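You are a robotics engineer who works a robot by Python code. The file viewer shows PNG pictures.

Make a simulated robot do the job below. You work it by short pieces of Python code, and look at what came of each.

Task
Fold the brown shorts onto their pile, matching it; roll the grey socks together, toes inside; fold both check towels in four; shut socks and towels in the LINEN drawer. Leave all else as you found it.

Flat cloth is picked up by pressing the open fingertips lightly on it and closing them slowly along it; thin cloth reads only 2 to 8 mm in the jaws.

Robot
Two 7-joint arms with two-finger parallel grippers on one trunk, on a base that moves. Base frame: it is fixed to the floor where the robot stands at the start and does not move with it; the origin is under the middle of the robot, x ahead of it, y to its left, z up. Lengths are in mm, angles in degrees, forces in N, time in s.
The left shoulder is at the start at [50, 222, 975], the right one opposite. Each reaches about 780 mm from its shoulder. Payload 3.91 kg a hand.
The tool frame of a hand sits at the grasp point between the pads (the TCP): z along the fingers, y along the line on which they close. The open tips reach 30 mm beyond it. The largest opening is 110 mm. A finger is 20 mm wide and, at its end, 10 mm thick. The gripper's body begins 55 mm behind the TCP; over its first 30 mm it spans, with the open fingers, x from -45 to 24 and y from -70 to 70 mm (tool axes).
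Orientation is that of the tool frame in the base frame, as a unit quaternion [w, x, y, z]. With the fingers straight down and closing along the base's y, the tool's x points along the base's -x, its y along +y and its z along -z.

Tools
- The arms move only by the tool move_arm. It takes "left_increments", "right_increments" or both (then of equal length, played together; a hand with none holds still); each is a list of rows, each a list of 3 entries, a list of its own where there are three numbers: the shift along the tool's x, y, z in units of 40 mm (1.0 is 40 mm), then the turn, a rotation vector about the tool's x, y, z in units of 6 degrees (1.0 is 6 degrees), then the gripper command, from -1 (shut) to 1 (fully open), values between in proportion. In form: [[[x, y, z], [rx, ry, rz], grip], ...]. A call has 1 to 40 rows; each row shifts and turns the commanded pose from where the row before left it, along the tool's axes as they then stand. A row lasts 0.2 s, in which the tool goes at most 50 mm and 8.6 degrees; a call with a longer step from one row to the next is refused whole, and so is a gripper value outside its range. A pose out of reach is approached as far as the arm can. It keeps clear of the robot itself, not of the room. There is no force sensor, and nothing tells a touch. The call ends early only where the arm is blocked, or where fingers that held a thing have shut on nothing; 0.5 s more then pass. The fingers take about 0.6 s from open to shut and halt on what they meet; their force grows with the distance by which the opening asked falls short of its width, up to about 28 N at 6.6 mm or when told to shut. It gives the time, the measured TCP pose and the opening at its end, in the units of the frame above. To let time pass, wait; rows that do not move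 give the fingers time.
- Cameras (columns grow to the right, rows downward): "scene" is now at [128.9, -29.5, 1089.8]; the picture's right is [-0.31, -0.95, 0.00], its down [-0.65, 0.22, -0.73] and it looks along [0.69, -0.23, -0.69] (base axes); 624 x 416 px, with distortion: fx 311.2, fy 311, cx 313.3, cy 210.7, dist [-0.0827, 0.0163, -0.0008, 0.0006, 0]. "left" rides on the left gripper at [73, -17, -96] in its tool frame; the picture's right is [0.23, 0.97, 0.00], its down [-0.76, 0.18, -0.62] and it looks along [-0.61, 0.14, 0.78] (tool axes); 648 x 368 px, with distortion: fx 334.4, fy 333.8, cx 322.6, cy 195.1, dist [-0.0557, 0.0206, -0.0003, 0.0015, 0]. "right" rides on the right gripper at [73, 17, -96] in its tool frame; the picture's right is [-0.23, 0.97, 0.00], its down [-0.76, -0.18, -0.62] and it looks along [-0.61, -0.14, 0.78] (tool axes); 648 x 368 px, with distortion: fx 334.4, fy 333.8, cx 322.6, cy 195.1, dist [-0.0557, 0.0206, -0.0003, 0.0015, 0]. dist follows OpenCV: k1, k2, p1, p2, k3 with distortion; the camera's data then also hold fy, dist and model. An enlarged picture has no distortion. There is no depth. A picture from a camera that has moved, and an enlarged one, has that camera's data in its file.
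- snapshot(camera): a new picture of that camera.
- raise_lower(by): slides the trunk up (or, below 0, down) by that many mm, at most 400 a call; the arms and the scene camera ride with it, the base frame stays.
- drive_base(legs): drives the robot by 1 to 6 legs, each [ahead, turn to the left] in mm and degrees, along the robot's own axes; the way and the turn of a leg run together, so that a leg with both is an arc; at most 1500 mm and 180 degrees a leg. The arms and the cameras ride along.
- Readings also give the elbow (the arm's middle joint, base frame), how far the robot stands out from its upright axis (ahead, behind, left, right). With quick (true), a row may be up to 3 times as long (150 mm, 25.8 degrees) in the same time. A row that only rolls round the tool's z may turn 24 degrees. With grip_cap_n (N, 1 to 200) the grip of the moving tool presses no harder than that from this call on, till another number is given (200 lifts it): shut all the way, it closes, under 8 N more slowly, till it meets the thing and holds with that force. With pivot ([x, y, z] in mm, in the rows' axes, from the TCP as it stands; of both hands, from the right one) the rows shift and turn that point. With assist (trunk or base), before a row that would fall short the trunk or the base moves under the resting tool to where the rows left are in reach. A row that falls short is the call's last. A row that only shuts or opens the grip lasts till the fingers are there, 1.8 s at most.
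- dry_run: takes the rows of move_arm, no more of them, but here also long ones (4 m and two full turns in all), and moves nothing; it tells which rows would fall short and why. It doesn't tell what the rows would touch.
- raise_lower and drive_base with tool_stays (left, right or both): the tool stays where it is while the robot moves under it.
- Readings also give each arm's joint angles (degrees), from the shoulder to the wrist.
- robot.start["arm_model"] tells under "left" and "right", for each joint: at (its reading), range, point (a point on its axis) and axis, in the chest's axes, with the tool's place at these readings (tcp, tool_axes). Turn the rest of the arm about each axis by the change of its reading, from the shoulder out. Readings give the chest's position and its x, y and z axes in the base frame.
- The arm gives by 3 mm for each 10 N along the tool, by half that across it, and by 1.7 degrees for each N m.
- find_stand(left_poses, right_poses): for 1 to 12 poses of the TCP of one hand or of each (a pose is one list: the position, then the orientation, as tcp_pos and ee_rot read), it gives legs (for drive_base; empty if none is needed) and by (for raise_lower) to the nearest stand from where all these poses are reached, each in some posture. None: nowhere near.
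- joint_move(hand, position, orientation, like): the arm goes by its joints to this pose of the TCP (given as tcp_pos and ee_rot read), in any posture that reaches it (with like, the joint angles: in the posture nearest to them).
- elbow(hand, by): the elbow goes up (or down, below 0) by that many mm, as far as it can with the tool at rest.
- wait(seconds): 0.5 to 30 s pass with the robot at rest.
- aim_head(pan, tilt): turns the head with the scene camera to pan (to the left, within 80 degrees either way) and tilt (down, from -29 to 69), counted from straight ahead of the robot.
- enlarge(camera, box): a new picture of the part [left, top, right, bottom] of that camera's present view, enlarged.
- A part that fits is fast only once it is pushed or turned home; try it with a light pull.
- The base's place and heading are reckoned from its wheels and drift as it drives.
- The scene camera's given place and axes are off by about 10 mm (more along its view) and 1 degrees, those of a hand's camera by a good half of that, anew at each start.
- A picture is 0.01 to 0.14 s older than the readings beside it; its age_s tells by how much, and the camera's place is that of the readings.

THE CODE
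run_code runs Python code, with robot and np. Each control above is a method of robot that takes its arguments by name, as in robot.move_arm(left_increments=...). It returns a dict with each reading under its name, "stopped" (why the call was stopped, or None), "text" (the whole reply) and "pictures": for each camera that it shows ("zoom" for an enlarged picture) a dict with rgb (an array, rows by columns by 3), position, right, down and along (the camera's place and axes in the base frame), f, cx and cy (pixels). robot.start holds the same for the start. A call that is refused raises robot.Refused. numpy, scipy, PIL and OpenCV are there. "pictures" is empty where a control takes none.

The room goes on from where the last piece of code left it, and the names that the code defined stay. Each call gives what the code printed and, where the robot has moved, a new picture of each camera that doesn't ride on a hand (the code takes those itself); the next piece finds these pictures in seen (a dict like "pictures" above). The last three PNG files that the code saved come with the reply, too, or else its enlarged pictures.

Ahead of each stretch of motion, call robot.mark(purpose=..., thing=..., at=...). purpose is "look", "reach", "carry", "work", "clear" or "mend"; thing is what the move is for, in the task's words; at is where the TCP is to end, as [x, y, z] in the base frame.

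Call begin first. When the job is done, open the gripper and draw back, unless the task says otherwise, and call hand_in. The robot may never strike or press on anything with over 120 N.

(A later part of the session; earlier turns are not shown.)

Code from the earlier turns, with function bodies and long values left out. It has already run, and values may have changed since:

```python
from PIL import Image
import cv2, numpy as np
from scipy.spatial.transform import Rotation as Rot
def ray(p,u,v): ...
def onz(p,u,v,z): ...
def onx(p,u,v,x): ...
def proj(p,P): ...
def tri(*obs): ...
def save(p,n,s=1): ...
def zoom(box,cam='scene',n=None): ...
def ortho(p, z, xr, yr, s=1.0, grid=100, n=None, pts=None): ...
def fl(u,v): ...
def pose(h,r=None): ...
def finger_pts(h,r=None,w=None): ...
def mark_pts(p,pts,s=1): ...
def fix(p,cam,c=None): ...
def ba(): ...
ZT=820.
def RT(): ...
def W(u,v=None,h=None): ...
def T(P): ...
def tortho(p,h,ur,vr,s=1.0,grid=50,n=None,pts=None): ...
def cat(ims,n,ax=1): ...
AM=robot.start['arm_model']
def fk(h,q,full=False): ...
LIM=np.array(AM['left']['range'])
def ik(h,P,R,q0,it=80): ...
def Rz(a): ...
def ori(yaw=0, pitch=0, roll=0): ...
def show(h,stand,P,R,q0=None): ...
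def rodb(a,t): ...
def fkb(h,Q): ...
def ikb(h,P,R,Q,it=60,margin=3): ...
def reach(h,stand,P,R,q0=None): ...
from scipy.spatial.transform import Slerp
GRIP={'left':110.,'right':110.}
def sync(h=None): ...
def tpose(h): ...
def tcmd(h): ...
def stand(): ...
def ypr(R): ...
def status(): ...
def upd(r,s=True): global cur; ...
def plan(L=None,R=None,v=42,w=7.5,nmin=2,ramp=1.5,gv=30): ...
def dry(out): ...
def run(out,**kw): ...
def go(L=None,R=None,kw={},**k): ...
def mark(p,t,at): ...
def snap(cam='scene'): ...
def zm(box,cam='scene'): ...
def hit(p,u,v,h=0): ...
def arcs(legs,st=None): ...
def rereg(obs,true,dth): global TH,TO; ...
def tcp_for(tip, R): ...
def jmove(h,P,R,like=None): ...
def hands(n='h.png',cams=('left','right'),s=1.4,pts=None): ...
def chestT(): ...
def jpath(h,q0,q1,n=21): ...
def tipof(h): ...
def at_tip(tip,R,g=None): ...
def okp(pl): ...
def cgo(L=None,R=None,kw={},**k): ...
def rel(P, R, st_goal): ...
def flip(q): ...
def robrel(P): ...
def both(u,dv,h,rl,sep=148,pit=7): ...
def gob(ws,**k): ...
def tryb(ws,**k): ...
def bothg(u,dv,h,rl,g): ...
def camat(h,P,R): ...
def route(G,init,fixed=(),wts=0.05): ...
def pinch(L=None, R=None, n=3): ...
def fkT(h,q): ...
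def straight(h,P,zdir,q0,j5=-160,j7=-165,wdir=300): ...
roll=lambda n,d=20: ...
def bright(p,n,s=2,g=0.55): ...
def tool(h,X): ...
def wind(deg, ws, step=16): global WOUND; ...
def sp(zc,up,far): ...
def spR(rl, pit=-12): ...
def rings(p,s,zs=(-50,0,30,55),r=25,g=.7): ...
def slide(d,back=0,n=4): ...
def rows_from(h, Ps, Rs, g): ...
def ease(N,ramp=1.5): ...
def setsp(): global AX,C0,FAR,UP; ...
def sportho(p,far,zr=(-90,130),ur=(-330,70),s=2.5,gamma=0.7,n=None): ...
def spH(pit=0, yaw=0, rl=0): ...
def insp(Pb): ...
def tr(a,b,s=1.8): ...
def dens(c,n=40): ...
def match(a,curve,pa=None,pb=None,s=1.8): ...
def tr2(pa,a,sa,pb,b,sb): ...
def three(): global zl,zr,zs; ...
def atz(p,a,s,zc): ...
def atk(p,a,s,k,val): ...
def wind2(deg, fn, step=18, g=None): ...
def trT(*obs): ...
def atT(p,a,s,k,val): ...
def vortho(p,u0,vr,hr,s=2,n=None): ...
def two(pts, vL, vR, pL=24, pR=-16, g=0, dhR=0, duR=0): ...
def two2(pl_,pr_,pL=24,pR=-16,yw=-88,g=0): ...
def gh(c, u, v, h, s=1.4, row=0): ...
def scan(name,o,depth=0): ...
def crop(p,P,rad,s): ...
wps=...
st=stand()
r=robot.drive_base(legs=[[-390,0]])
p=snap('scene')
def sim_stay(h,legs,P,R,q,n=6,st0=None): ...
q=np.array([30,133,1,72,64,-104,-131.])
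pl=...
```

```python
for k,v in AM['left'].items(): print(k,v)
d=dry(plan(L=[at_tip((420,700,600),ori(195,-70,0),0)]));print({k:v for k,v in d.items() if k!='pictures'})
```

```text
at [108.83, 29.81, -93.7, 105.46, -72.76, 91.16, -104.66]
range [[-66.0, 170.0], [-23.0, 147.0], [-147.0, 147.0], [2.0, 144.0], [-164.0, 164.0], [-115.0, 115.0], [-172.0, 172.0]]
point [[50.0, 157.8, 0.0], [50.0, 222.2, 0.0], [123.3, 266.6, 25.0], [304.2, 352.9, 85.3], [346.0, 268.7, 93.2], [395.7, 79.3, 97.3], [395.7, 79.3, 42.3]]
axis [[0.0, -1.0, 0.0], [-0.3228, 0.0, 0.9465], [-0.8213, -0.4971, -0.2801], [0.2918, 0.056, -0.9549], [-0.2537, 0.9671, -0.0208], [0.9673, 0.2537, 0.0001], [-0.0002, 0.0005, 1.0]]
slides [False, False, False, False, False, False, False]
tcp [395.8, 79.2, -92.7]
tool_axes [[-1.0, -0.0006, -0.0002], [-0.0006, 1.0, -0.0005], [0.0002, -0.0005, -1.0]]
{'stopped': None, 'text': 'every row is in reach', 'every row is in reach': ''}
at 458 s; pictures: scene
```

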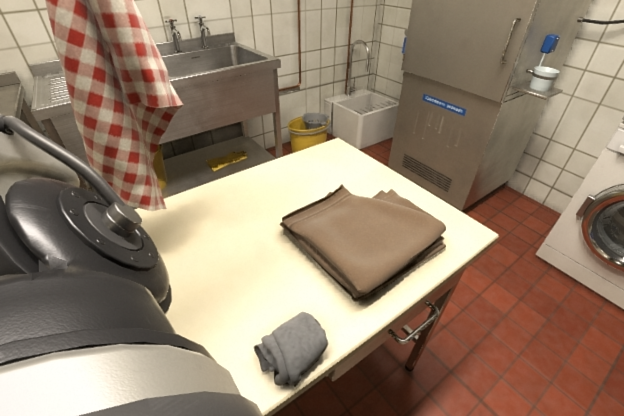

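```python
ps=hands('a.png',['left'],2)
def dryw(h,wps,step=140,ang=22):
    # long rows through the waypoints, for dry runs only
    P,R=tcmd(h);rows=[];idx=[]
    for P2,R2 in [w[:2] for w in wps]:
        rv=Rot.from_matrix(R.T@R2).as_rotvec(degrees=True);n=int(max(1,np.ceil(np.linalg.norm(P2-P)/step),np.ceil(np.linalg.norm(rv)/ang)))
        for i in range(n):
            Ri=R@Rot.from_rotvec(rv*i/n,degrees=True).as_matrix()
            rows.append([(Ri.T@(P2-P)/n/40).tolist(),(rv/n/6).tolist(),float(GRIP[h]/55-1)])
        P,R=np.array(P2,float),R2;idx.append(len(rows))
    t=robot.dry_run(**{h+'_increments':rows[:40]})['text'];return idx,t
def turnseq(P,R,legs,n=6):
    return [rel(P,R,arcs([[legs[0]*f,legs[1]*f]])) for f in np.linspace(0,1,n+1)[1:]]
FS=arcs([[85,90.3]])
for tp,R_ in (((400,790,680),ori(200,-62,0)),((400,790,620),ori(200,-90,0)),((400,790,560),ori(200,-75,0)),((400,790,560),ori(200,-90,0)),((430,800,500),ori(200,-75,0))):
    w_=at_tip(tp,R_,0)
    print(tp,dryw('left',[w_]+turnseq(w_[0],w_[1],[85,90.3])+[rel(*at_tip((330,935,500),ori(272,24,20))[:2],FS),rel(*at_tip((160,935,250),ori(272,24,0))[:2],FS),rel(*at_tip((400,935,10),ori(272,24,20))[:2],FS)]))
```

```text
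(400, 790, 680) ([1, 3, 5, 7, 9, 11, 13, 18, 21, 24], 'left hand would fall short: row 9, 10, 11, 12, 13, 14, 15, 16, 17, 18, 19, 23, 24 (row 9: joint 2, 6 at its end (1 is at the shoulder); short by 43.0 mm and 4.0 degrees; another posture of the arm reaches the last pose; with assist the robot looks for a place from which the rows are in reach)')
(400, 790, 620) ([2, 4, 6, 8, 10, 12, 14, 20, 23, 26], 'left hand would fall short: row 12, 13, 14, 15, 16, 17, 18, 19, 20, 21, 22, 25, 26 (row 12: joint 2 at its end (1 is at the shoulder); short by 78.0 mm and 8.0 degrees; another posture of the arm reaches the last pose; with assist the robot looks for a place from which the rows are in reach)')
(400, 790, 560) ([2, 4, 6, 8, 10, 12, 14, 19, 22, 25], 'left hand would fall short: row 12, 13, 14, 15, 16, 17, 18, 19, 20, 24, 25 (row 12: joint 2 at its end (1 is at the shoulder); short by 74.0 mm and 8.0 degrees; another posture of the arm reaches the last pose; with assist the robot looks for a place from which the rows are in reach)')
(400, 790, 560) ([2, 4, 6, 8, 10, 12, 14, 20, 23, 26], 'left hand would fall short: row 12, 13, 14, 15, 16, 17, 18, 19, 20, 21, 22, 25, 26 (row 12: joint 1, 2 at its end (1 is at the shoulder); short by 58.0 mm and 6.0 degrees; another posture of the arm reaches the last pose; with assist the robot looks for a place from which the rows are in reach)')
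(430, 800, 500) ([2, 4, 6, 8, 10, 12, 14, 19, 22, 25], 'left hand would fall short: row 12, 13, 14, 15, 16, 17, 18, 19, 20, 24, 25 (row 12: joint 1, 2 at its end (1 is at the shoulder); short by 47.0 mm and 4.0 degrees; another posture of the arm reaches the last pose; with assist the robot looks for a place from which the rows are in reach)')
at 458 s; pictures: scene, a.png
```

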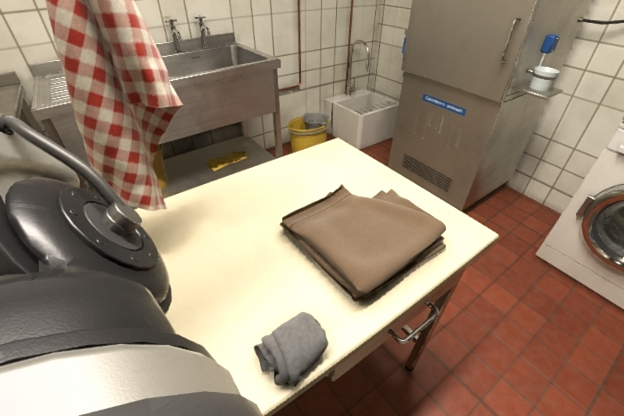

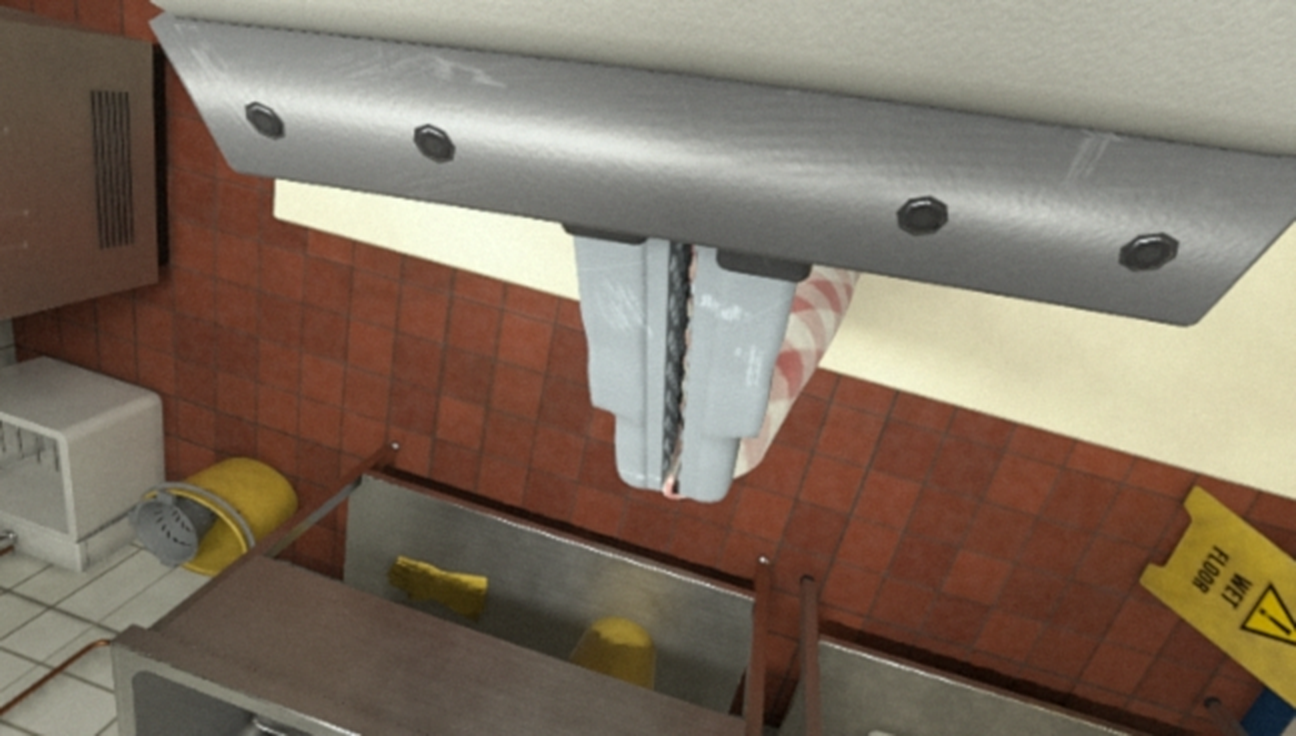

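```python
def loc(st,P,R):
    M=Rz(st[2]);o=np.array([st[0],st[1],st[3]-ZT]);return M.T@(P-o),M.T@R,M,o
def ikl(h,Pc,Rc,q,it=6):
    q=np.array(q,float)
    for k in range(it):
        p,r,pts,axs=fkb(h,q[None]);w=Rot.from_matrix(Rc@r[0].T).as_rotvec()
        e=np.concatenate([Pc-p[0],200*w]);J=np.concatenate([np.cross(axs[0],p[0]-pts[0]),200*axs[0]],1).T
        q+=np.degrees(J.T@np.linalg.solve(J@J.T+20*np.eye(6),e))
    return q,J,pts[0],np.linalg.norm(e)
def follow(h,st,A,B,q,n=15):
    sl=Slerp([0,1],Rot.from_matrix([A[1],B[1]]))
    for f in np.linspace(0,1,n+1)[1:]:
        Pc,Rc,M,o=loc(st,A[0]+(B[0]-A[0])*f,sl(f).as_matrix());q,J,pts,e=ikl(h,Pc,Rc,q,3)
    return q
def swivel(h,st,P,R,q,sgn=-1,n=60,ds=4,pr=6):
    Pc,Rc,M,o=loc(st,P,R);q,J,pts,e=ikl(h,Pc,Rc,q);prev=None;out=[]
    for i in range(n):
        nv=np.linalg.svd(J)[2][-1]
        if prev is None:
            z1=fkb(h,(q+nv)[None])[2][0][3,2]
            if (z1-pts[3,2])*sgn<0: nv=-nv
        elif nv@prev<0: nv=-nv
        prev=nv;el=pts[3]@M.T+o;out.append((q.copy(),el))
        if i%pr==0: print('  ',q.round(),'el',el.round())
        q,J,pts,e=ikl(h,Pc,Rc,q+ds*nv,3)
        if ((q<LIM[:,0]+1)|(q>LIM[:,1]-1)).any(): print('   limit',q.round());break
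    return out
st=stand();q0=np.array([30,133,1,72,64,-104,-131.]);A=tcmd('left')
for tp,R_ in (((445,668,680),ori(186,-58,0)),((430,760,640),ori(195,-90,0)),((430,760,600),ori(195,-90,0)),((400,790,620),ori(200,-90,0)),((430,680,620),ori(186,-90,0))):
    w_=at_tip(tp,R_,0);q=follow('left',st,A,w_,q0);print(tp);o_=swivel('left',st,w_[0],w_[1],q)
```

```text
(445, 668, 680)
   [  31.  133.    1.   72.   64. -104. -132.] el [183. 839. 594.]
   [  29.  124.   15.   72.   49. -111. -137.] el [209. 818. 569.]
   limit [  26.  120.   22.   72.   43. -114. -140.]
(430, 760, 640)
   [  69.  140.  -36.  116.   32.  -96. -116.] el [167. 952. 503.]
   [  80.  129.  -35.  116.   21. -103. -129.] el [206. 924. 455.]
   [  94.  119.  -38.  116.   10. -106. -142.] el [233. 885. 416.]
   [ 109.  111.  -46.  116.    1. -107. -152.] el [248. 846. 391.]
   [ 127.  107.  -57.  116.   -6. -107. -160.] el [256. 814. 376.]
   [ 145.  104.  -71.  116.  -10. -106. -166.] el [259. 789. 367.]
   [ 163.  103.  -86.  116.  -14. -105. -170.] el [260. 768. 362.]
   limit [ 166.  103.  -88.  116.  -15. -105. -171.]
(430, 760, 600)
   [  73.  141.  -44.  122.   29.  -96. -111.] el [163. 963. 487.]
   [  87.  132.  -45.  122.   19. -102. -124.] el [198. 938. 434.]
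   [ 102.  123.  -50.  122.   10. -105. -137.] el [223. 902. 391.]
   [ 118.  117.  -58.  122.    1. -106. -148.] el [238. 864. 361.]
   [ 136.  113.  -69.  122.   -6. -106. -157.] el [246. 828. 341.]
   [ 154.  112.  -82.  122.  -12. -105. -164.] el [249. 795. 328.]
   limit [ 172.  111.  -94.  122.  -17. -103. -171.]
(400, 790, 620)
   [  72.  145.  -39.  123.   32. -103. -114.] el [149. 972. 496.]
   [  83.  134.  -38.  123.   21. -109. -127.] el [190. 946. 447.]
   [  96.  124.  -41.  123.   10. -112. -140.] el [220. 909. 408.]
   [ 111.  116.  -47.  123.   -0. -113. -152.] el [239. 868. 379.]
   [ 128.  111.  -58.  123.   -8. -113. -161.] el [250. 831. 362.]
   [ 145.  108.  -71.  123.  -15. -111. -169.] el [254. 800. 351.]
   limit [ 154.  107.  -78.  123.  -17. -110. -172.]
(430, 680, 620)
   [  64.  134.  -36.  117.   32.  -95. -110.] el [190. 923. 509.]
   [  77.  123.  -37.  117.   22. -101. -123.] el [223. 896. 458.]
   [  92.  114.  -43.  117.   13. -104. -134.] el [243. 862. 419.]
   [ 110.  109.  -54.  117.    6. -106. -143.] el [253. 831. 393.]
   [ 127.  106.  -67.  117.    1. -106. -149.] el [257. 806. 377.]
   [ 145.  104.  -82.  117.   -4. -106. -155.] el [259. 785. 366.]
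   [ 163.  104.  -96.  117.   -8. -106. -159.] el [259. 765. 357.]
   limit [ 169.  104. -101.  117.   -9. -105. -161.]
at 458 s; pictures: none, as the robot has not moved
```

```python
def trial(tp,R_,by,leg=[85,90.3]):
    w_=at_tip(tp,R_,0);q=follow('left',st,A,w_,q0);print(tp,q.round())
    o_=swivel('left',st,w_[0],w_[1],q,pr=1000);z0=o_[0][1][2]
    q=min(o_,key=lambda o:abs(o[1][2]-z0-by))[0];print(' after elbow',q.round())
    for i,f in enumerate(np.linspace(0,1,37)[1:]):
        s_=list(arcs([[leg[0]*f,leg[1]*f]]))+[st[3]];Pc,Rc,M,o=loc(s_,w_[0],w_[1]);q,J,pts,e=ikl('left',Pc,Rc,q,3)
        if i%6==5: print('  ',np.round(s_[:3]),q.round(),(pts[3]@M.T+o).round(),round(e))
    a=w_
    for b in (at_tip((300,830,660),ori(230,-50,0)),at_tip((330,935,500),ori(272,0,20)),at_tip((160,935,250),ori(272,24,0)),at_tip((400,935,10),ori(272,24,20))):
        q=follow('left',s_,a,b,q);a=b;print('   ->',q.round())
trial((440,740,660),ori(190,-90,0),-80)
trial((430,780,650),ori(195,-85,0),-80)
trial((445,680,650),ori(186,-88,0),-90)
```

```text
(440, 740, 660) [  67.  137.  -32.  111.   34.  -92. -120.]
   [  67.  137.  -32.  111.   34.  -92. -120.] el [176. 941. 506.]
   limit [ 170.  100.  -91.  111.  -11. -103. -171.]
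 after elbow [  91.  115.  -32.  111.   12. -103. -145.]
   [-255.  791.  -75.] [  82.   90.  -25.  110.    5. -107. -146.] [263. 866. 426.] 0
   [-249.  778.  -60.] [  87.   65.  -30.  106.   -6. -108. -149.] [266. 856. 420.] 0
   [-241.  766.  -45.] [  91.   45.  -37.   98.   -8. -105. -145.] [249. 873. 429.] 0
   [-230.  758.  -30.] [  94.   26.  -43.   88.   -9. -100. -140.] [219. 891. 442.] 0
   [-217.  752.  -15.] [  97.    8.  -46.   75.   -7.  -92. -135.] [179. 903. 458.] 0
   [-203.  750.    0.] [ 101.  -10.  -48.   60.   -5.  -83. -130.] [130. 905. 478.] 0
   -> [ 134.  -25.  -32.   11.    1. -120. -125.]
   -> [  92.   -3.   -3.   69.    2. -141.  -82.]
   -> [  41.  -12.   18.  123.   12. -163.  -83.]
   -> [  38.   -3.   17.   60.   14.  -82. -106.]
(430, 780, 650) [  69.  140.  -31.  111.   37.  -98. -122.]
   [  69.  140.  -31.  111.   37.  -98. -122.] el [165. 954. 503.]
   limit [ 139.  100.  -60.  111.  -10. -110. -171.]
 after elbow [  92.  115.  -29.  111.   12. -110. -149.]
   [-255.  791.  -75.] [  82.   92.  -21.  111.    5. -114. -149.] [260. 876. 428.] 0
   [-249.  778.  -60.] [  87.   65.  -26.  107.   -7. -115. -154.] [266. 862. 420.] 0
   [-241.  766.  -45.] [  91.   46.  -33.  100.  -10. -112. -149.] [249. 880. 428.] 0
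   [-230.  758.  -30.] [  93.   27.  -39.   90.  -10. -107. -144.] [220. 899. 440.] 0
   [-217.  752.  -15.] [  96.   10.  -43.   79.   -8. -100. -138.] [181. 913. 455.] 0
   [-203.  750.    0.] [ 100.   -8.  -45.   64.   -6.  -91. -134.] [133. 918. 473.] 0
   -> [ 133.  -25.  -30.   11.   -1. -120. -125.]
   -> [  92.   -4.   -2.   69.   -0. -141.  -84.]
   -> [  42.  -12.   19.  123.    9. -163.  -86.]
   -> [  38.   -4.   19.   60.   13.  -83. -107.]
(445, 680, 650) [  60.  132.  -28.  109.   35.  -93. -116.]
   [  60.  132.  -28.  109.   35.  -93. -116.] el [194. 909. 521.]
   limit [ 172.   98. -101.  109.   -7. -105. -162.]
 after elbow [  86.  108.  -32.  109.   12. -104. -142.]
   [-255.  791.  -75.] [  82.   80.  -25.  107.   -1. -108. -148.] [271. 813. 419.] 0
   [-249.  778.  -60.] [  88.   57.  -33.  101.   -7. -107. -147.] [265. 817. 420.] 0
   [-241.  766.  -45.] [  92.   37.  -39.   92.   -9. -103. -143.] [245. 835. 431.] 0
   [-230.  758.  -30.] [  95.   19.  -44.   80.   -8.  -97. -138.] [212. 854. 447.] 0
   [-217.  752.  -15.] [  98.    0.  -47.   66.   -7.  -88. -133.] [168. 865. 466.] 0
   [-203.  750.    0.] [ 104.  -19.  -47.   47.   -4.  -77. -129.] [113. 863. 490.] 0
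   -> [ 133.  -24.  -33.   12.    2. -120. -125.]
   -> [  92.   -3.   -4.   69.    3. -141.  -82.]
   -> [  41.  -11.   18.  123.   13. -162.  -82.]
   -> [  38.   -3.   17.   60.   15.  -82. -105.]
at 458 s; pictures: none, as the robot has not moved
```

```python
mark('carry','red check towel',(405,765,655))
w_=at_tip((430,770,655),ori(194,-88,0),0)
pl=plan(L=[w_],v=25,w=5)
if okp(pl):
    run(pl);status()
    r=robot.elbow(hand='left',by=-65);upd(r,False);status()
    print(dryw('left',turnseq(w_[0],w_[1],[85,90.3])+[rel(*at_tip((300,830,660),ori(230,-50,0))[:2],FS),rel(*at_tip((330,935,500),ori(272,24,20))[:2],FS),rel(*at_tip((160,935,250),ori(272,24,0))[:2],FS),rel(*at_tip((400,935,10),ori(272,24,20))[:2],FS)]))
```

```text
t 460.5 stand [-256.6, 804.6, -90.3, 1229.7] stopped: None
  left [401.18 761.37 656.5 ] ypr [-166.2   -87.9    -0.23] w 2.3 cmd-meas [-0.28  1.38 -0.45] q [  71.  137.  -31.  113.   33.  -98. -124.] el [178.3 946.6 495. ]
  right [-412.64  362.93  309.3 ] ypr [-120.22    0.1     0.21] w 38.9 cmd-meas [-0.07  1.51  0.9 ] q [ 112.   39. -102.  100.  -73.   89.  -91.] el [-649.6   528.75  496.  ]
t 461.5 stand [-256.6, 804.6, -90.3, 1228.7] stopped: None
  left [401.32 761.19 656.6 ] ypr [-166.12  -87.82   -0.31] w 2.3 cmd-meas [-0.41  1.55 -0.55] q [  86.  120.  -29.  113.   17. -107. -142.] el [230.83 892.07 436.  ]
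  right [-412.37  362.57  309.3 ] ypr [-120.22    0.1     0.21] w 38.9 cmd-meas [-0.34  1.87  0.9 ] q [ 112.   39. -102.  100.  -73.   89.  -91.] el [-649.6   528.75  496.  ]
([2, 4, 6, 8, 10, 12, 15, 19, 22, 25], "left hand would fall short: row 15 (row 15: the arm would meet the robot's body; short by 10.0 mm and 4.0 degrees; another posture of the arm reaches the last pose; with assist the robot looks for a place from which the rows are in reach)")
at 462 s; pictures: scene
```

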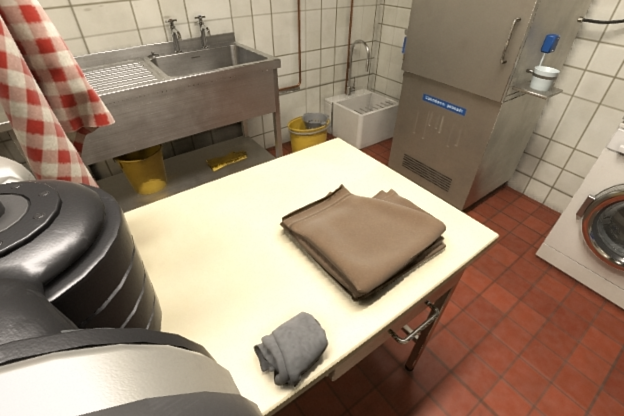

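```python
r=robot.drive_base(legs=[[88,90.3]],tool_stays='left');upd(r,True);GRIP['left']=0;status()
r=robot.aim_head(pan=0,tilt=20);upd(r,False)
p=snap('scene');save(p,'a.png',2)
```

```text
t 466.8 stand [-251.3, 789.1, -76.9, 1229.4] stopped: None
  left [400.28 761.31 656.3 ] ypr [-165.79  -87.89    0.01] w 2.3 cmd-meas [0. 0. 0.] q [  72.   99.  -16.  112.   10. -112. -142.] el [253.82 894.19 441.  ]
  right [-305.63  325.77  309.9 ] ypr [-106.99    0.22    0.14] w 38.9 cmd-meas [0. 0. 0.] q [ 112.   39. -101.  100.  -73.   90.  -91.] el [-574.3  432.6  495. ]
at 469 s; pictures: scene, a.png
```

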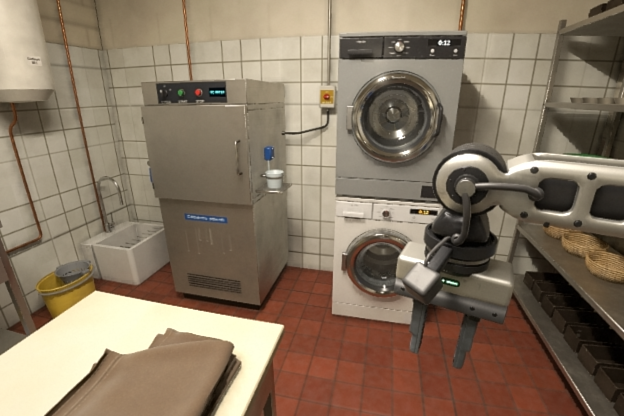

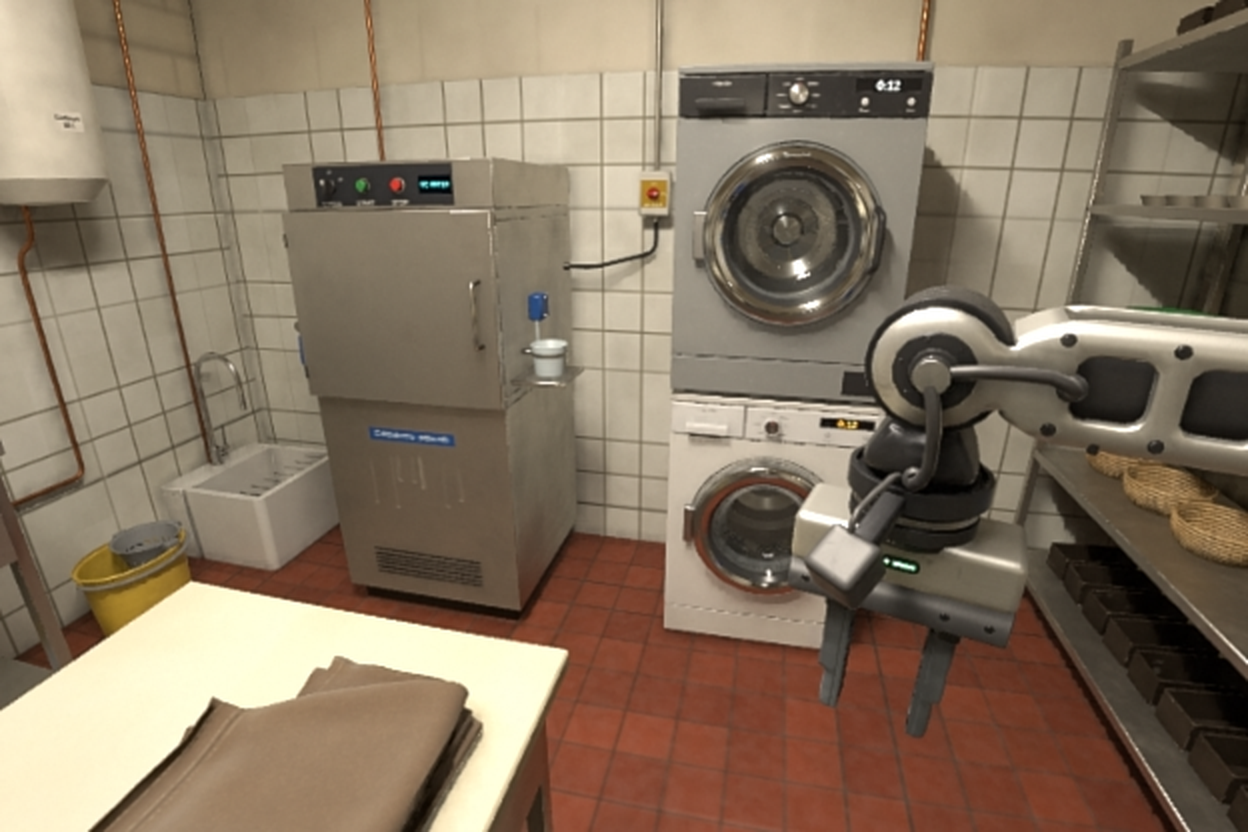

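```python
st=stand();A=tcmd('left');q0=np.array([72,99,-16,112,10,-112,-142.])
legs=route(np.array([-200,752,0]),[[68,77]]);leg=legs[0]
def trial2(tp,R_):
    w_=at_tip(tp,R_,0);q=follow('left',st,A,w_,q0);print(tp,q.round())
    for i,f in enumerate(np.linspace(0,1,31)[1:]):
        s_=list(arcs([[leg[0]*f,leg[1]*f]]))+[st[3]];Pc,Rc,M,o=loc(s_,w_[0],w_[1]);q,J,pts,e=ikl('left',Pc,Rc,q,3)
        if i%6==5: print('  ',np.round(s_[:3]),q.round(),(pts[3]@M.T+o).round(),round(e))
trial2((430,770,655),ori(194,-88,0))
trial2((430,730,655),ori(170,-88,0))
trial2((420,720,650),ori(165,-82,0))
```

```text
[[68.3, 77.0]] [array([-202.,  750.,    0.])]
(430, 770, 655) [  74.  101.  -18.  113.   12. -111. -141.]
   [-246.  776.  -62.] [  82.   64.  -19.  109.  -12. -113. -157.] [271. 844. 409.] 0
   [-238.  765.  -46.] [  87.   44.  -29.  102.  -14. -110. -152.] [254. 863. 416.] 0
   [-228.  757.  -31.] [  90.   26.  -36.   92.  -14. -105. -146.] [224. 885. 428.] 0
   [-215.  752.  -15.] [  94.    8.  -40.   80.  -13.  -98. -140.] [184. 901. 443.] 0
   [-202.  750.    0.] [  98.  -10.  -43.   65.  -10.  -89. -135.] [134. 909. 463.] 0
(430, 730, 655) [  89.  108.  -28.  115.   36.  -94. -142.]
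   [-246.  776.  -62.] [  85.   79.  -24.  113.   25.  -99. -145.] [259. 921. 422.] 0
   [-238.  765.  -46.] [  90.   57.  -32.  107.   18.  -97. -144.] [251. 928. 425.] 0
   [-228.  757.  -31.] [  92.   38.  -39.   99.   16.  -92. -141.] [225. 946. 435.] 0
   [-215.  752.  -15.] [  95.   19.  -44.   88.   15.  -83. -138.] [187. 961. 449.] 0
   [-202.  750.    0.] [  98.    2.  -48.   75.   16.  -74. -136.] [141. 967. 466.] 0
(420, 720, 650) [  89.  103.  -22.  113.   42. -100. -148.]
   [-246.  776.  -62.] [  87.   74.  -20.  111.   29. -105. -151.] [265. 896. 424.] 0
   [-238.  765.  -46.] [  91.   54.  -29.  106.   25. -102. -148.] [252. 914. 431.] 0
   [-228.  757.  -31.] [  94.   36.  -36.   97.   23.  -95. -145.] [225. 937. 441.] 0
   [-215.  752.  -15.] [  96.   18.  -41.   87.   23.  -86. -143.] [186. 955. 455.] 0
   [-202.  750.    0.] [  99.    1.  -44.   74.   24.  -76. -142.] [139. 963. 472.] 0
at 469 s; pictures: none, as the robot has not moved
```

```python
w_=at_tip((425,750,655),ori(170,-88,0),0)
pl=plan(L=[w_],v=25,w=5)
if okp(pl):
    run(pl);status()
    r=robot.drive_base(legs=[leg],tool_stays='left');print(r['stopped'],r['text'][:300]);upd(r,True);GRIP['left']=0;status()
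p=snap('scene');save(p,'a.png',2)
```

```text
t 472.0 stand [-251.3, 789.1, -76.9, 1229.4] stopped: None
  left [395.32 755.03 655.9 ] ypr [169.78 -87.93  -0.04] w 2.3 cmd-meas [0.15 0.18 0.15] q [  91.  110.  -29.  116.   39.  -93. -143.] el [228.38 950.66 425.  ]
  right [-305.28  325.52  309.8 ] ypr [-106.99    0.06    0.1 ] w 38.9 cmd-meas [-0.35  0.24  0.1 ] q [ 112.   39. -101.  100.  -73.   90.  -91.] el [-574.13  431.62  495.  ]
None time_s: 483.5
left_tcp_pos: [1042.1, 238.9, 1475.9]
left_ee_rot: [0.125, 0.708, -0.128, 0.683]
left_width: 2.3
left_joint angles: [98.6, 5.6, -48.6, 78.4, 19.2, -74.3, -135.8]
left_elbow: [832.0, 515.0, 1287.0]
right_tcp_pos: [860.3, 110.7, 1129.7]
right_ee_rot: [0.001, 0.345, 0.938, -0.001]
right_w
t 483.5 stand [-203.1, 755.2, -0.3, 1229.3] stopped: None
  left [395.1  753.97 655.9 ] ypr [169.63 -87.96   0.12] w 2.3 cmd-meas [0. 0. 0.] q [  99.    6.  -49.   78.   19.  -74. -136.] el [139.26 988.32 467.  ]
  right [238.99 595.49 309.7 ] ypr [-30.15   0.15  -0.07] w 38.9 cmd-meas [0. 0. 0.] q [ 111.   39. -101.  100.  -74.   90.  -91.] el [ 75.33 357.91 494.  ]
at 484 s; pictures: scene, a.png
```

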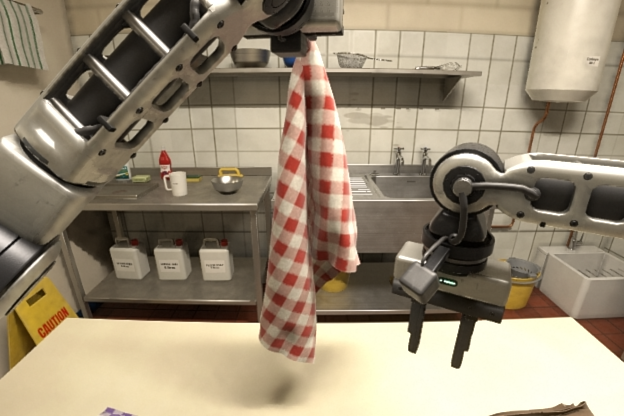

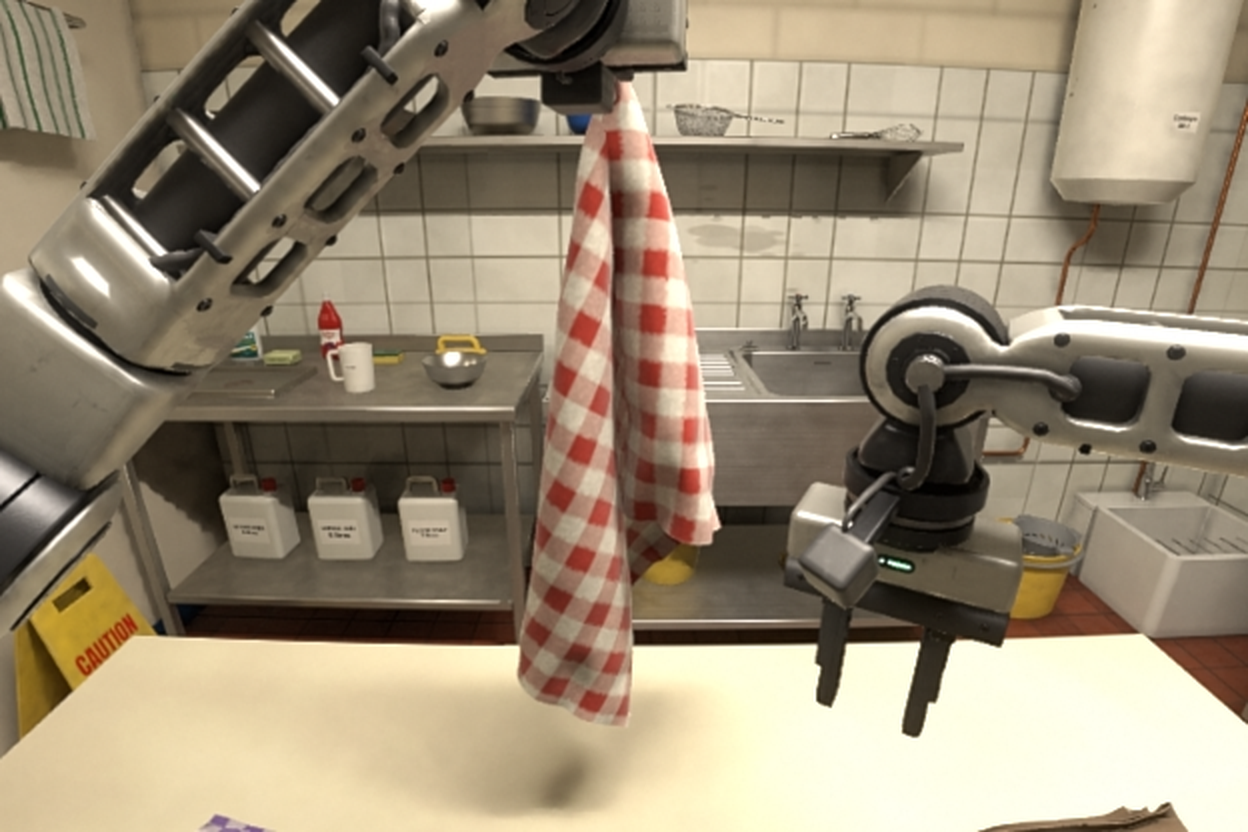

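```python
z1=zm([270,190,420,310],'scene');save(z1,'a.png',2)
z2=zm([240,25,390,175],'scene');save(z2,'b.png',2)
ps=hands('c.png',['right'],2)
print(z1['rgb'].shape,z2['rgb'].shape)
```

```text
(414, 624, 3) (414, 624, 3)
at 484 s; pictures: a.png, b.png, c.png
```

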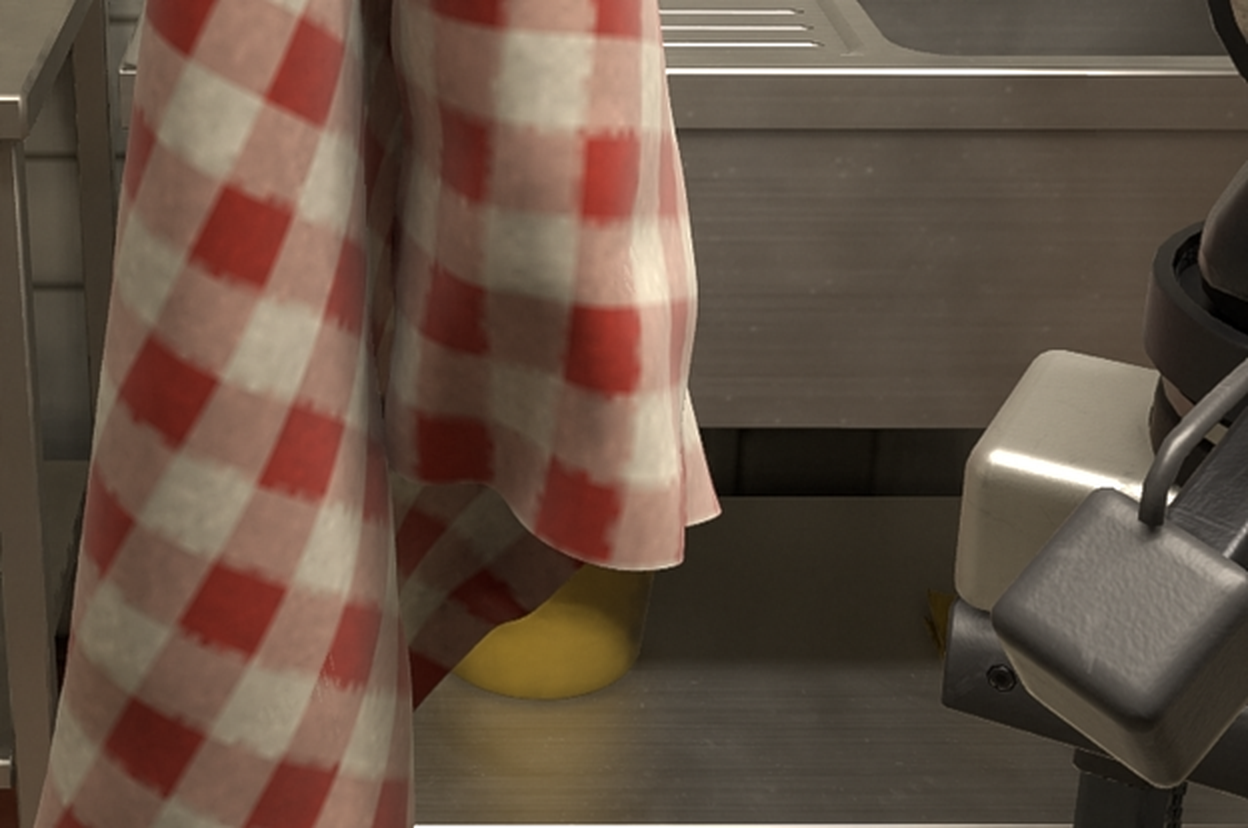

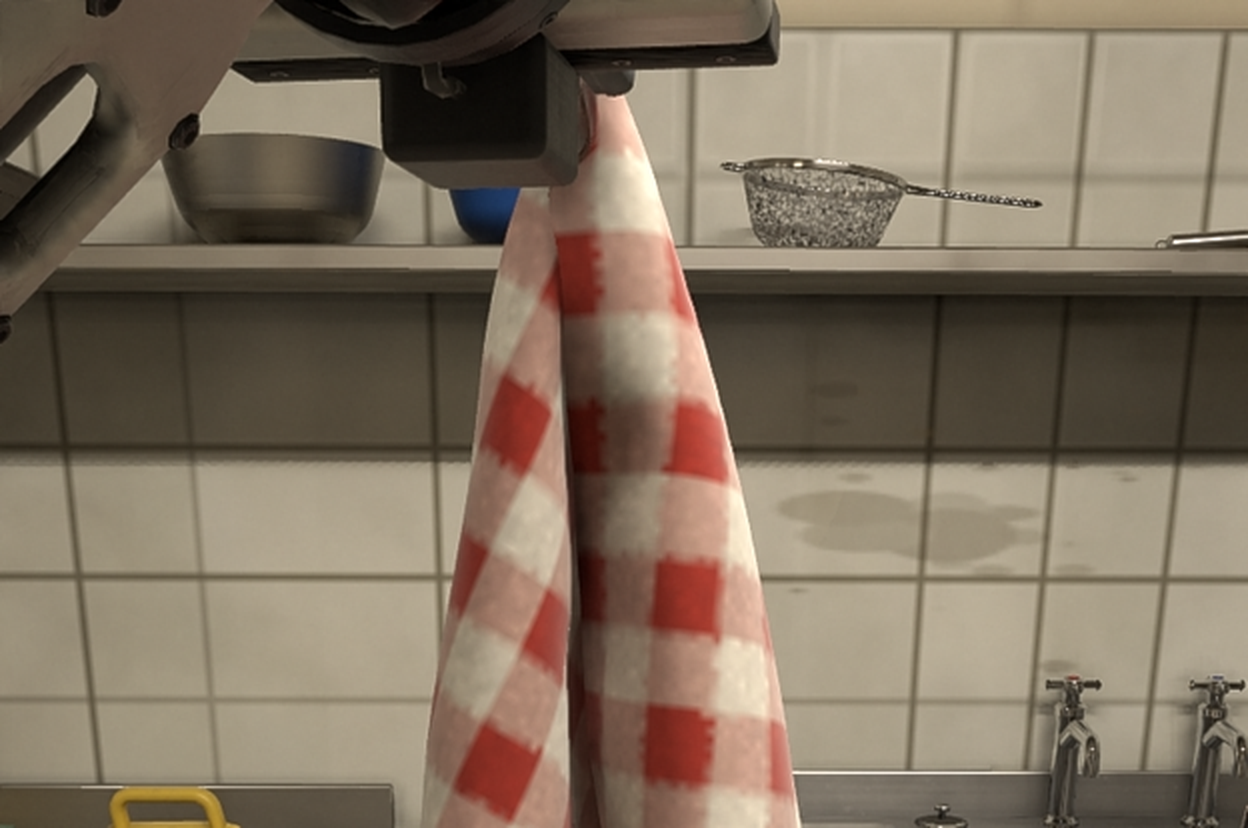

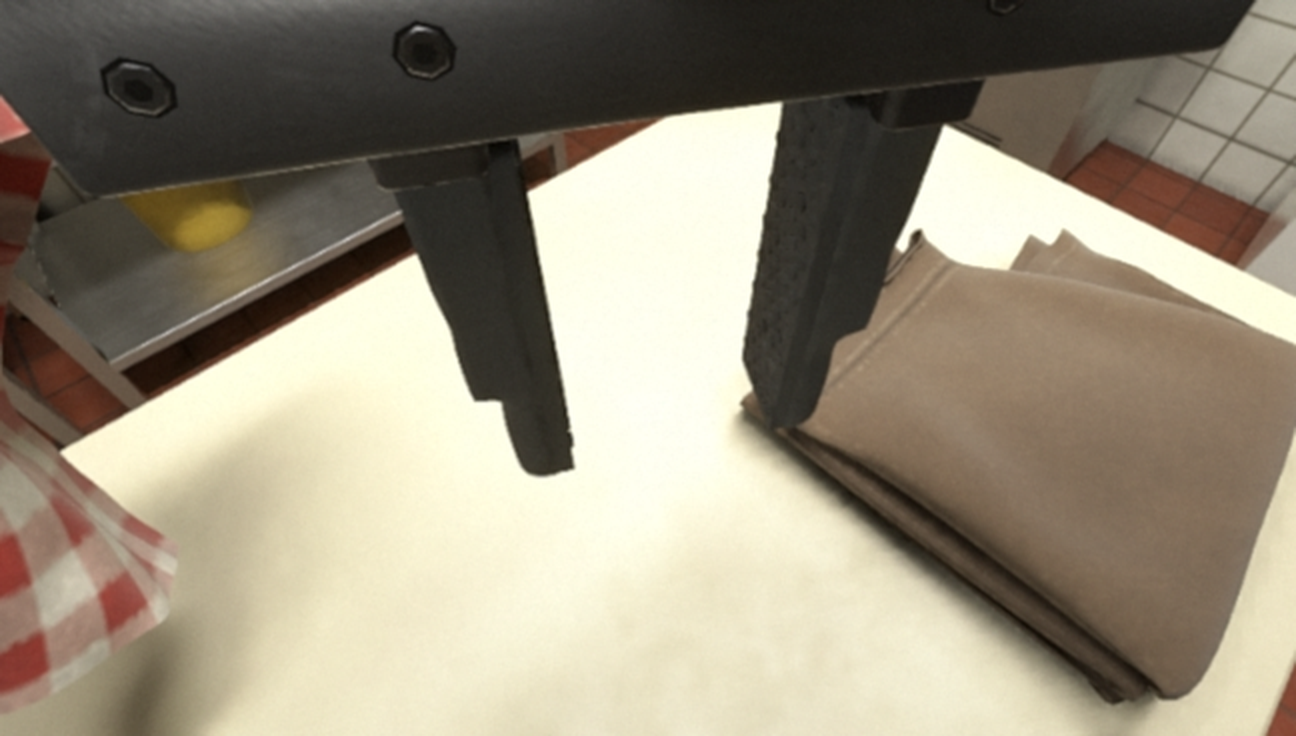

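```python
st=stand();A=tcmd('left');q0=np.array([99,6,-49,78,19,-74,-136.])
for tp,R_ in (((330,880,620),ori(272,55,15)),((320,900,620),ori(272,60,25)),((300,900,620),ori(265,65,10)),((340,900,620),ori(272,45,35))):
    w_=at_tip(tp,R_,0);print(tp,okp(plan(L=[w_],v=25,w=6)),R_[:,2].round(2),np.degrees(Rot.from_matrix(A[1].T@R_).magnitude()).round());show('left',st,w_[0],w_[1],np.array([120,30,-64,62,114,-96,-45]))
```

```text
(330, 880, 620) True [ 0.18 -0.81 -0.55] 146.0
left [324.69 904.4  636.62] q [116.  27. -60.  43. 122. -97. -57.] err 0 0 sh [-152.  977.  409.] el [  88. 1096.  540.] wr [ 291. 1059.  742.]
(320, 900, 620) True [ 0.24 -0.86 -0.45] 141.0
left [312.76 925.74 633.59] q [106.  33. -43.  57. 114. -94. -58.] err 0 0 sh [-152.  977.  409.] el [  91. 1128.  494.] wr [ 267. 1089.  720.]
(300, 900, 620) True [-0.01 -0.91 -0.42] 155.0
left [300.18 927.28 632.49] q [ 109.   30.  -49.   44.  128. -103.  -56.] err 0 0 sh [-152.  977.  409.] el [  95. 1111.  510.] wr [ 301. 1100.  711.]
(340, 900, 620) True [ 0.43 -0.69 -0.58] 126.0
left [327.1  920.78 637.38] q [118.  36. -65.  60. 114. -86. -63.] err 0 0 sh [-152.  977.  409.] el [  67. 1135.  536.] wr [ 245. 1052.  747.]
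at 484 s; pictures: scene
```

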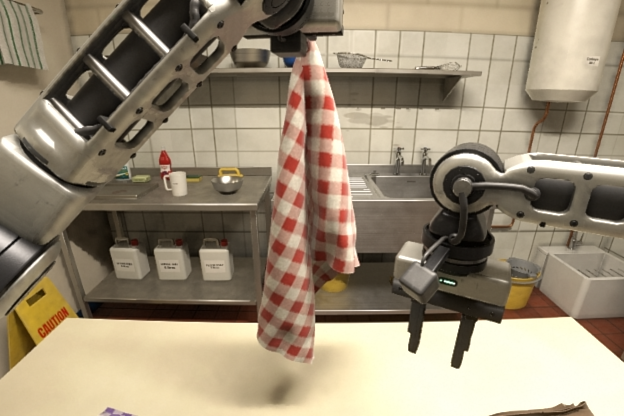

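```python
mark('reach','red check towel',(325,800,300))
wl=at_tip((335,890,622),ori(272,52,20),0);wr=at_tip((320,705,320),ori(-88,-90,0),50)
pl=plan(L=[wl],R=[wr],v=25,w=6,ramp=3)
if okp(pl): run(pl)
status()
p=snap('scene');save(p,'a.png',2)
ps=hands('b.png',['right'],2)
```

```text
t 490.1 stand [-203.2, 755.2, -0.3, 1229.5] stopped: None
  left [327.79 912.83 639.4 ] ypr [-87.93  51.94  20.11] w 2.6 cmd-meas [ 0.08  0.57 -0.04] q [ 107.   14.  -10.   44.   73. -114.  -58.] el [ 119.64 1040.67  512.  ]
  right [320.97 674.42 319.9 ] ypr [-88.01 -90.    -0.  ] w 51.2 cmd-meas [0.08 0.59 0.1 ] q [ 71.  41. -76.  74. -13.  60. -93.] el [ 72.63 350.31 337.  ]
at 491 s; pictures: scene, a.png, b.png
```

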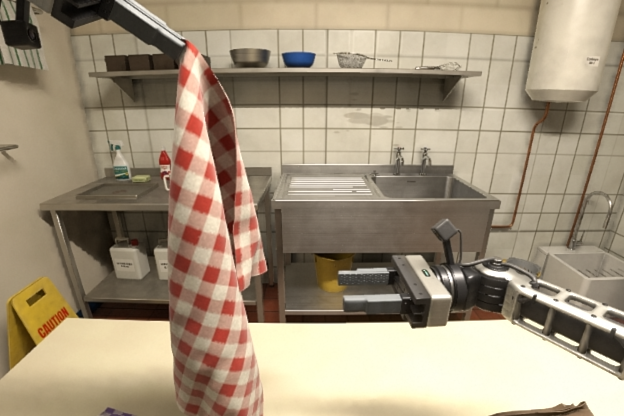

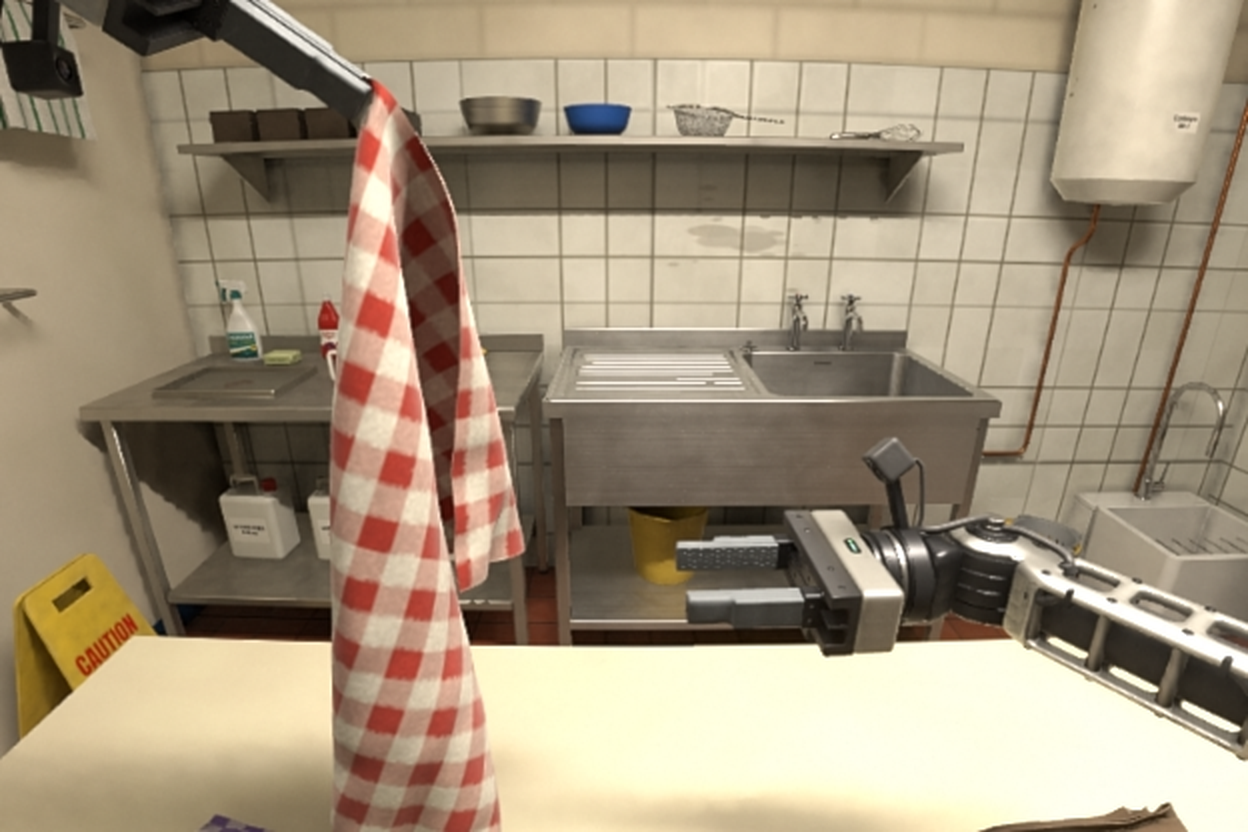

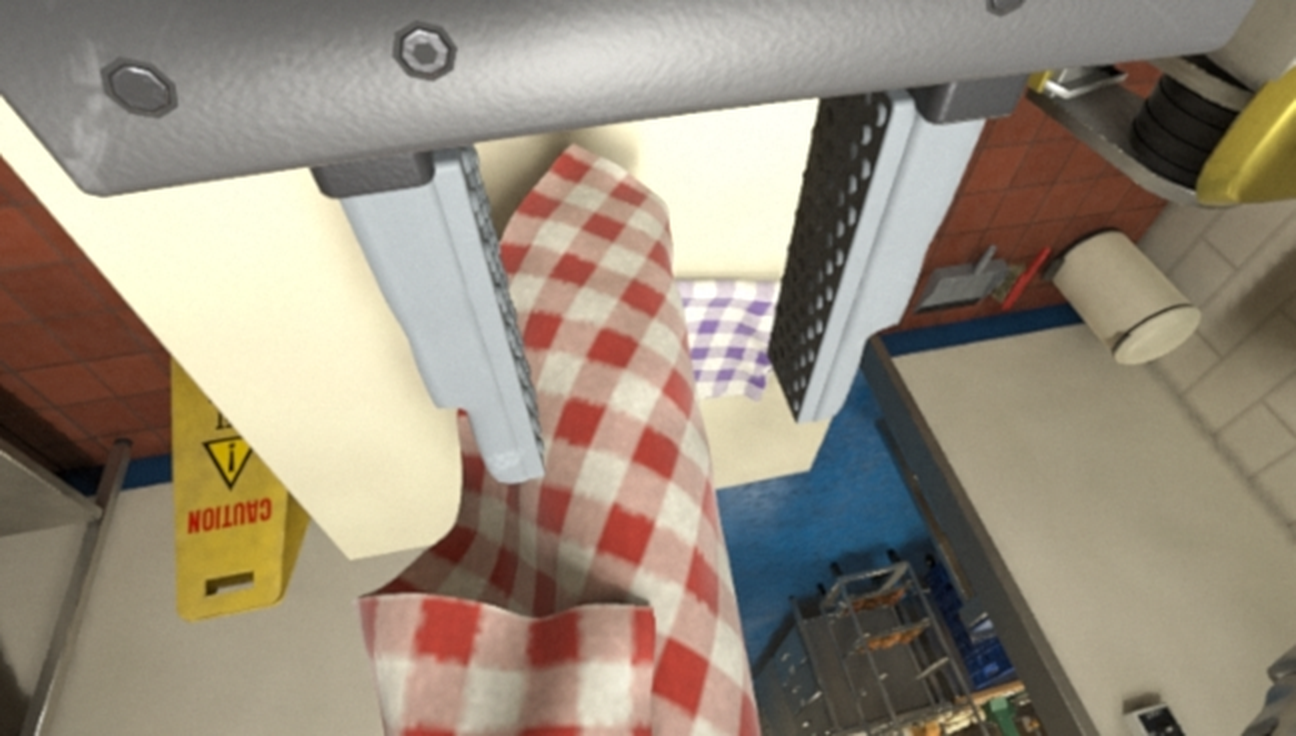

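```python
r=robot.wait(seconds=3);upd(r,False)
ims=[]
for i in range(3):
    z=zm([180,200,300,320],'scene');pr=snap('right');ims.append((z,pr))
    if i<2: r=robot.wait(seconds=1);upd(r,False)
W_=624
im=Image.new('RGB',(648*2,416*3))
for i,(z,pr) in enumerate(ims):
    im.paste(Image.fromarray(z['rgb']),(0,416*i));im.paste(Image.fromarray(pr['rgb']),(648,416*i))
im.save('a.png');status()
```

```text
t 498.3 stand [-203.2, 755.2, -0.3, 1229.5] stopped: None
  left [327.8  912.74 639.3 ] ypr [-87.91  51.86  20.18] w 2.6 cmd-meas [0.06 0.67 0.06] q [ 107.   14.  -10.   44.   73. -114.  -58.] el [ 119.64 1040.67  512.  ]
  right [320.97 674.42 319.9 ] ypr [-88.07 -89.95   0.06] w 51.2 cmd-meas [0.08 0.59 0.1 ] q [ 71.  41. -76.  74. -13.  60. -93.] el [ 72.63 350.31 337.  ]
at 498 s; pictures: scene, a.png
```

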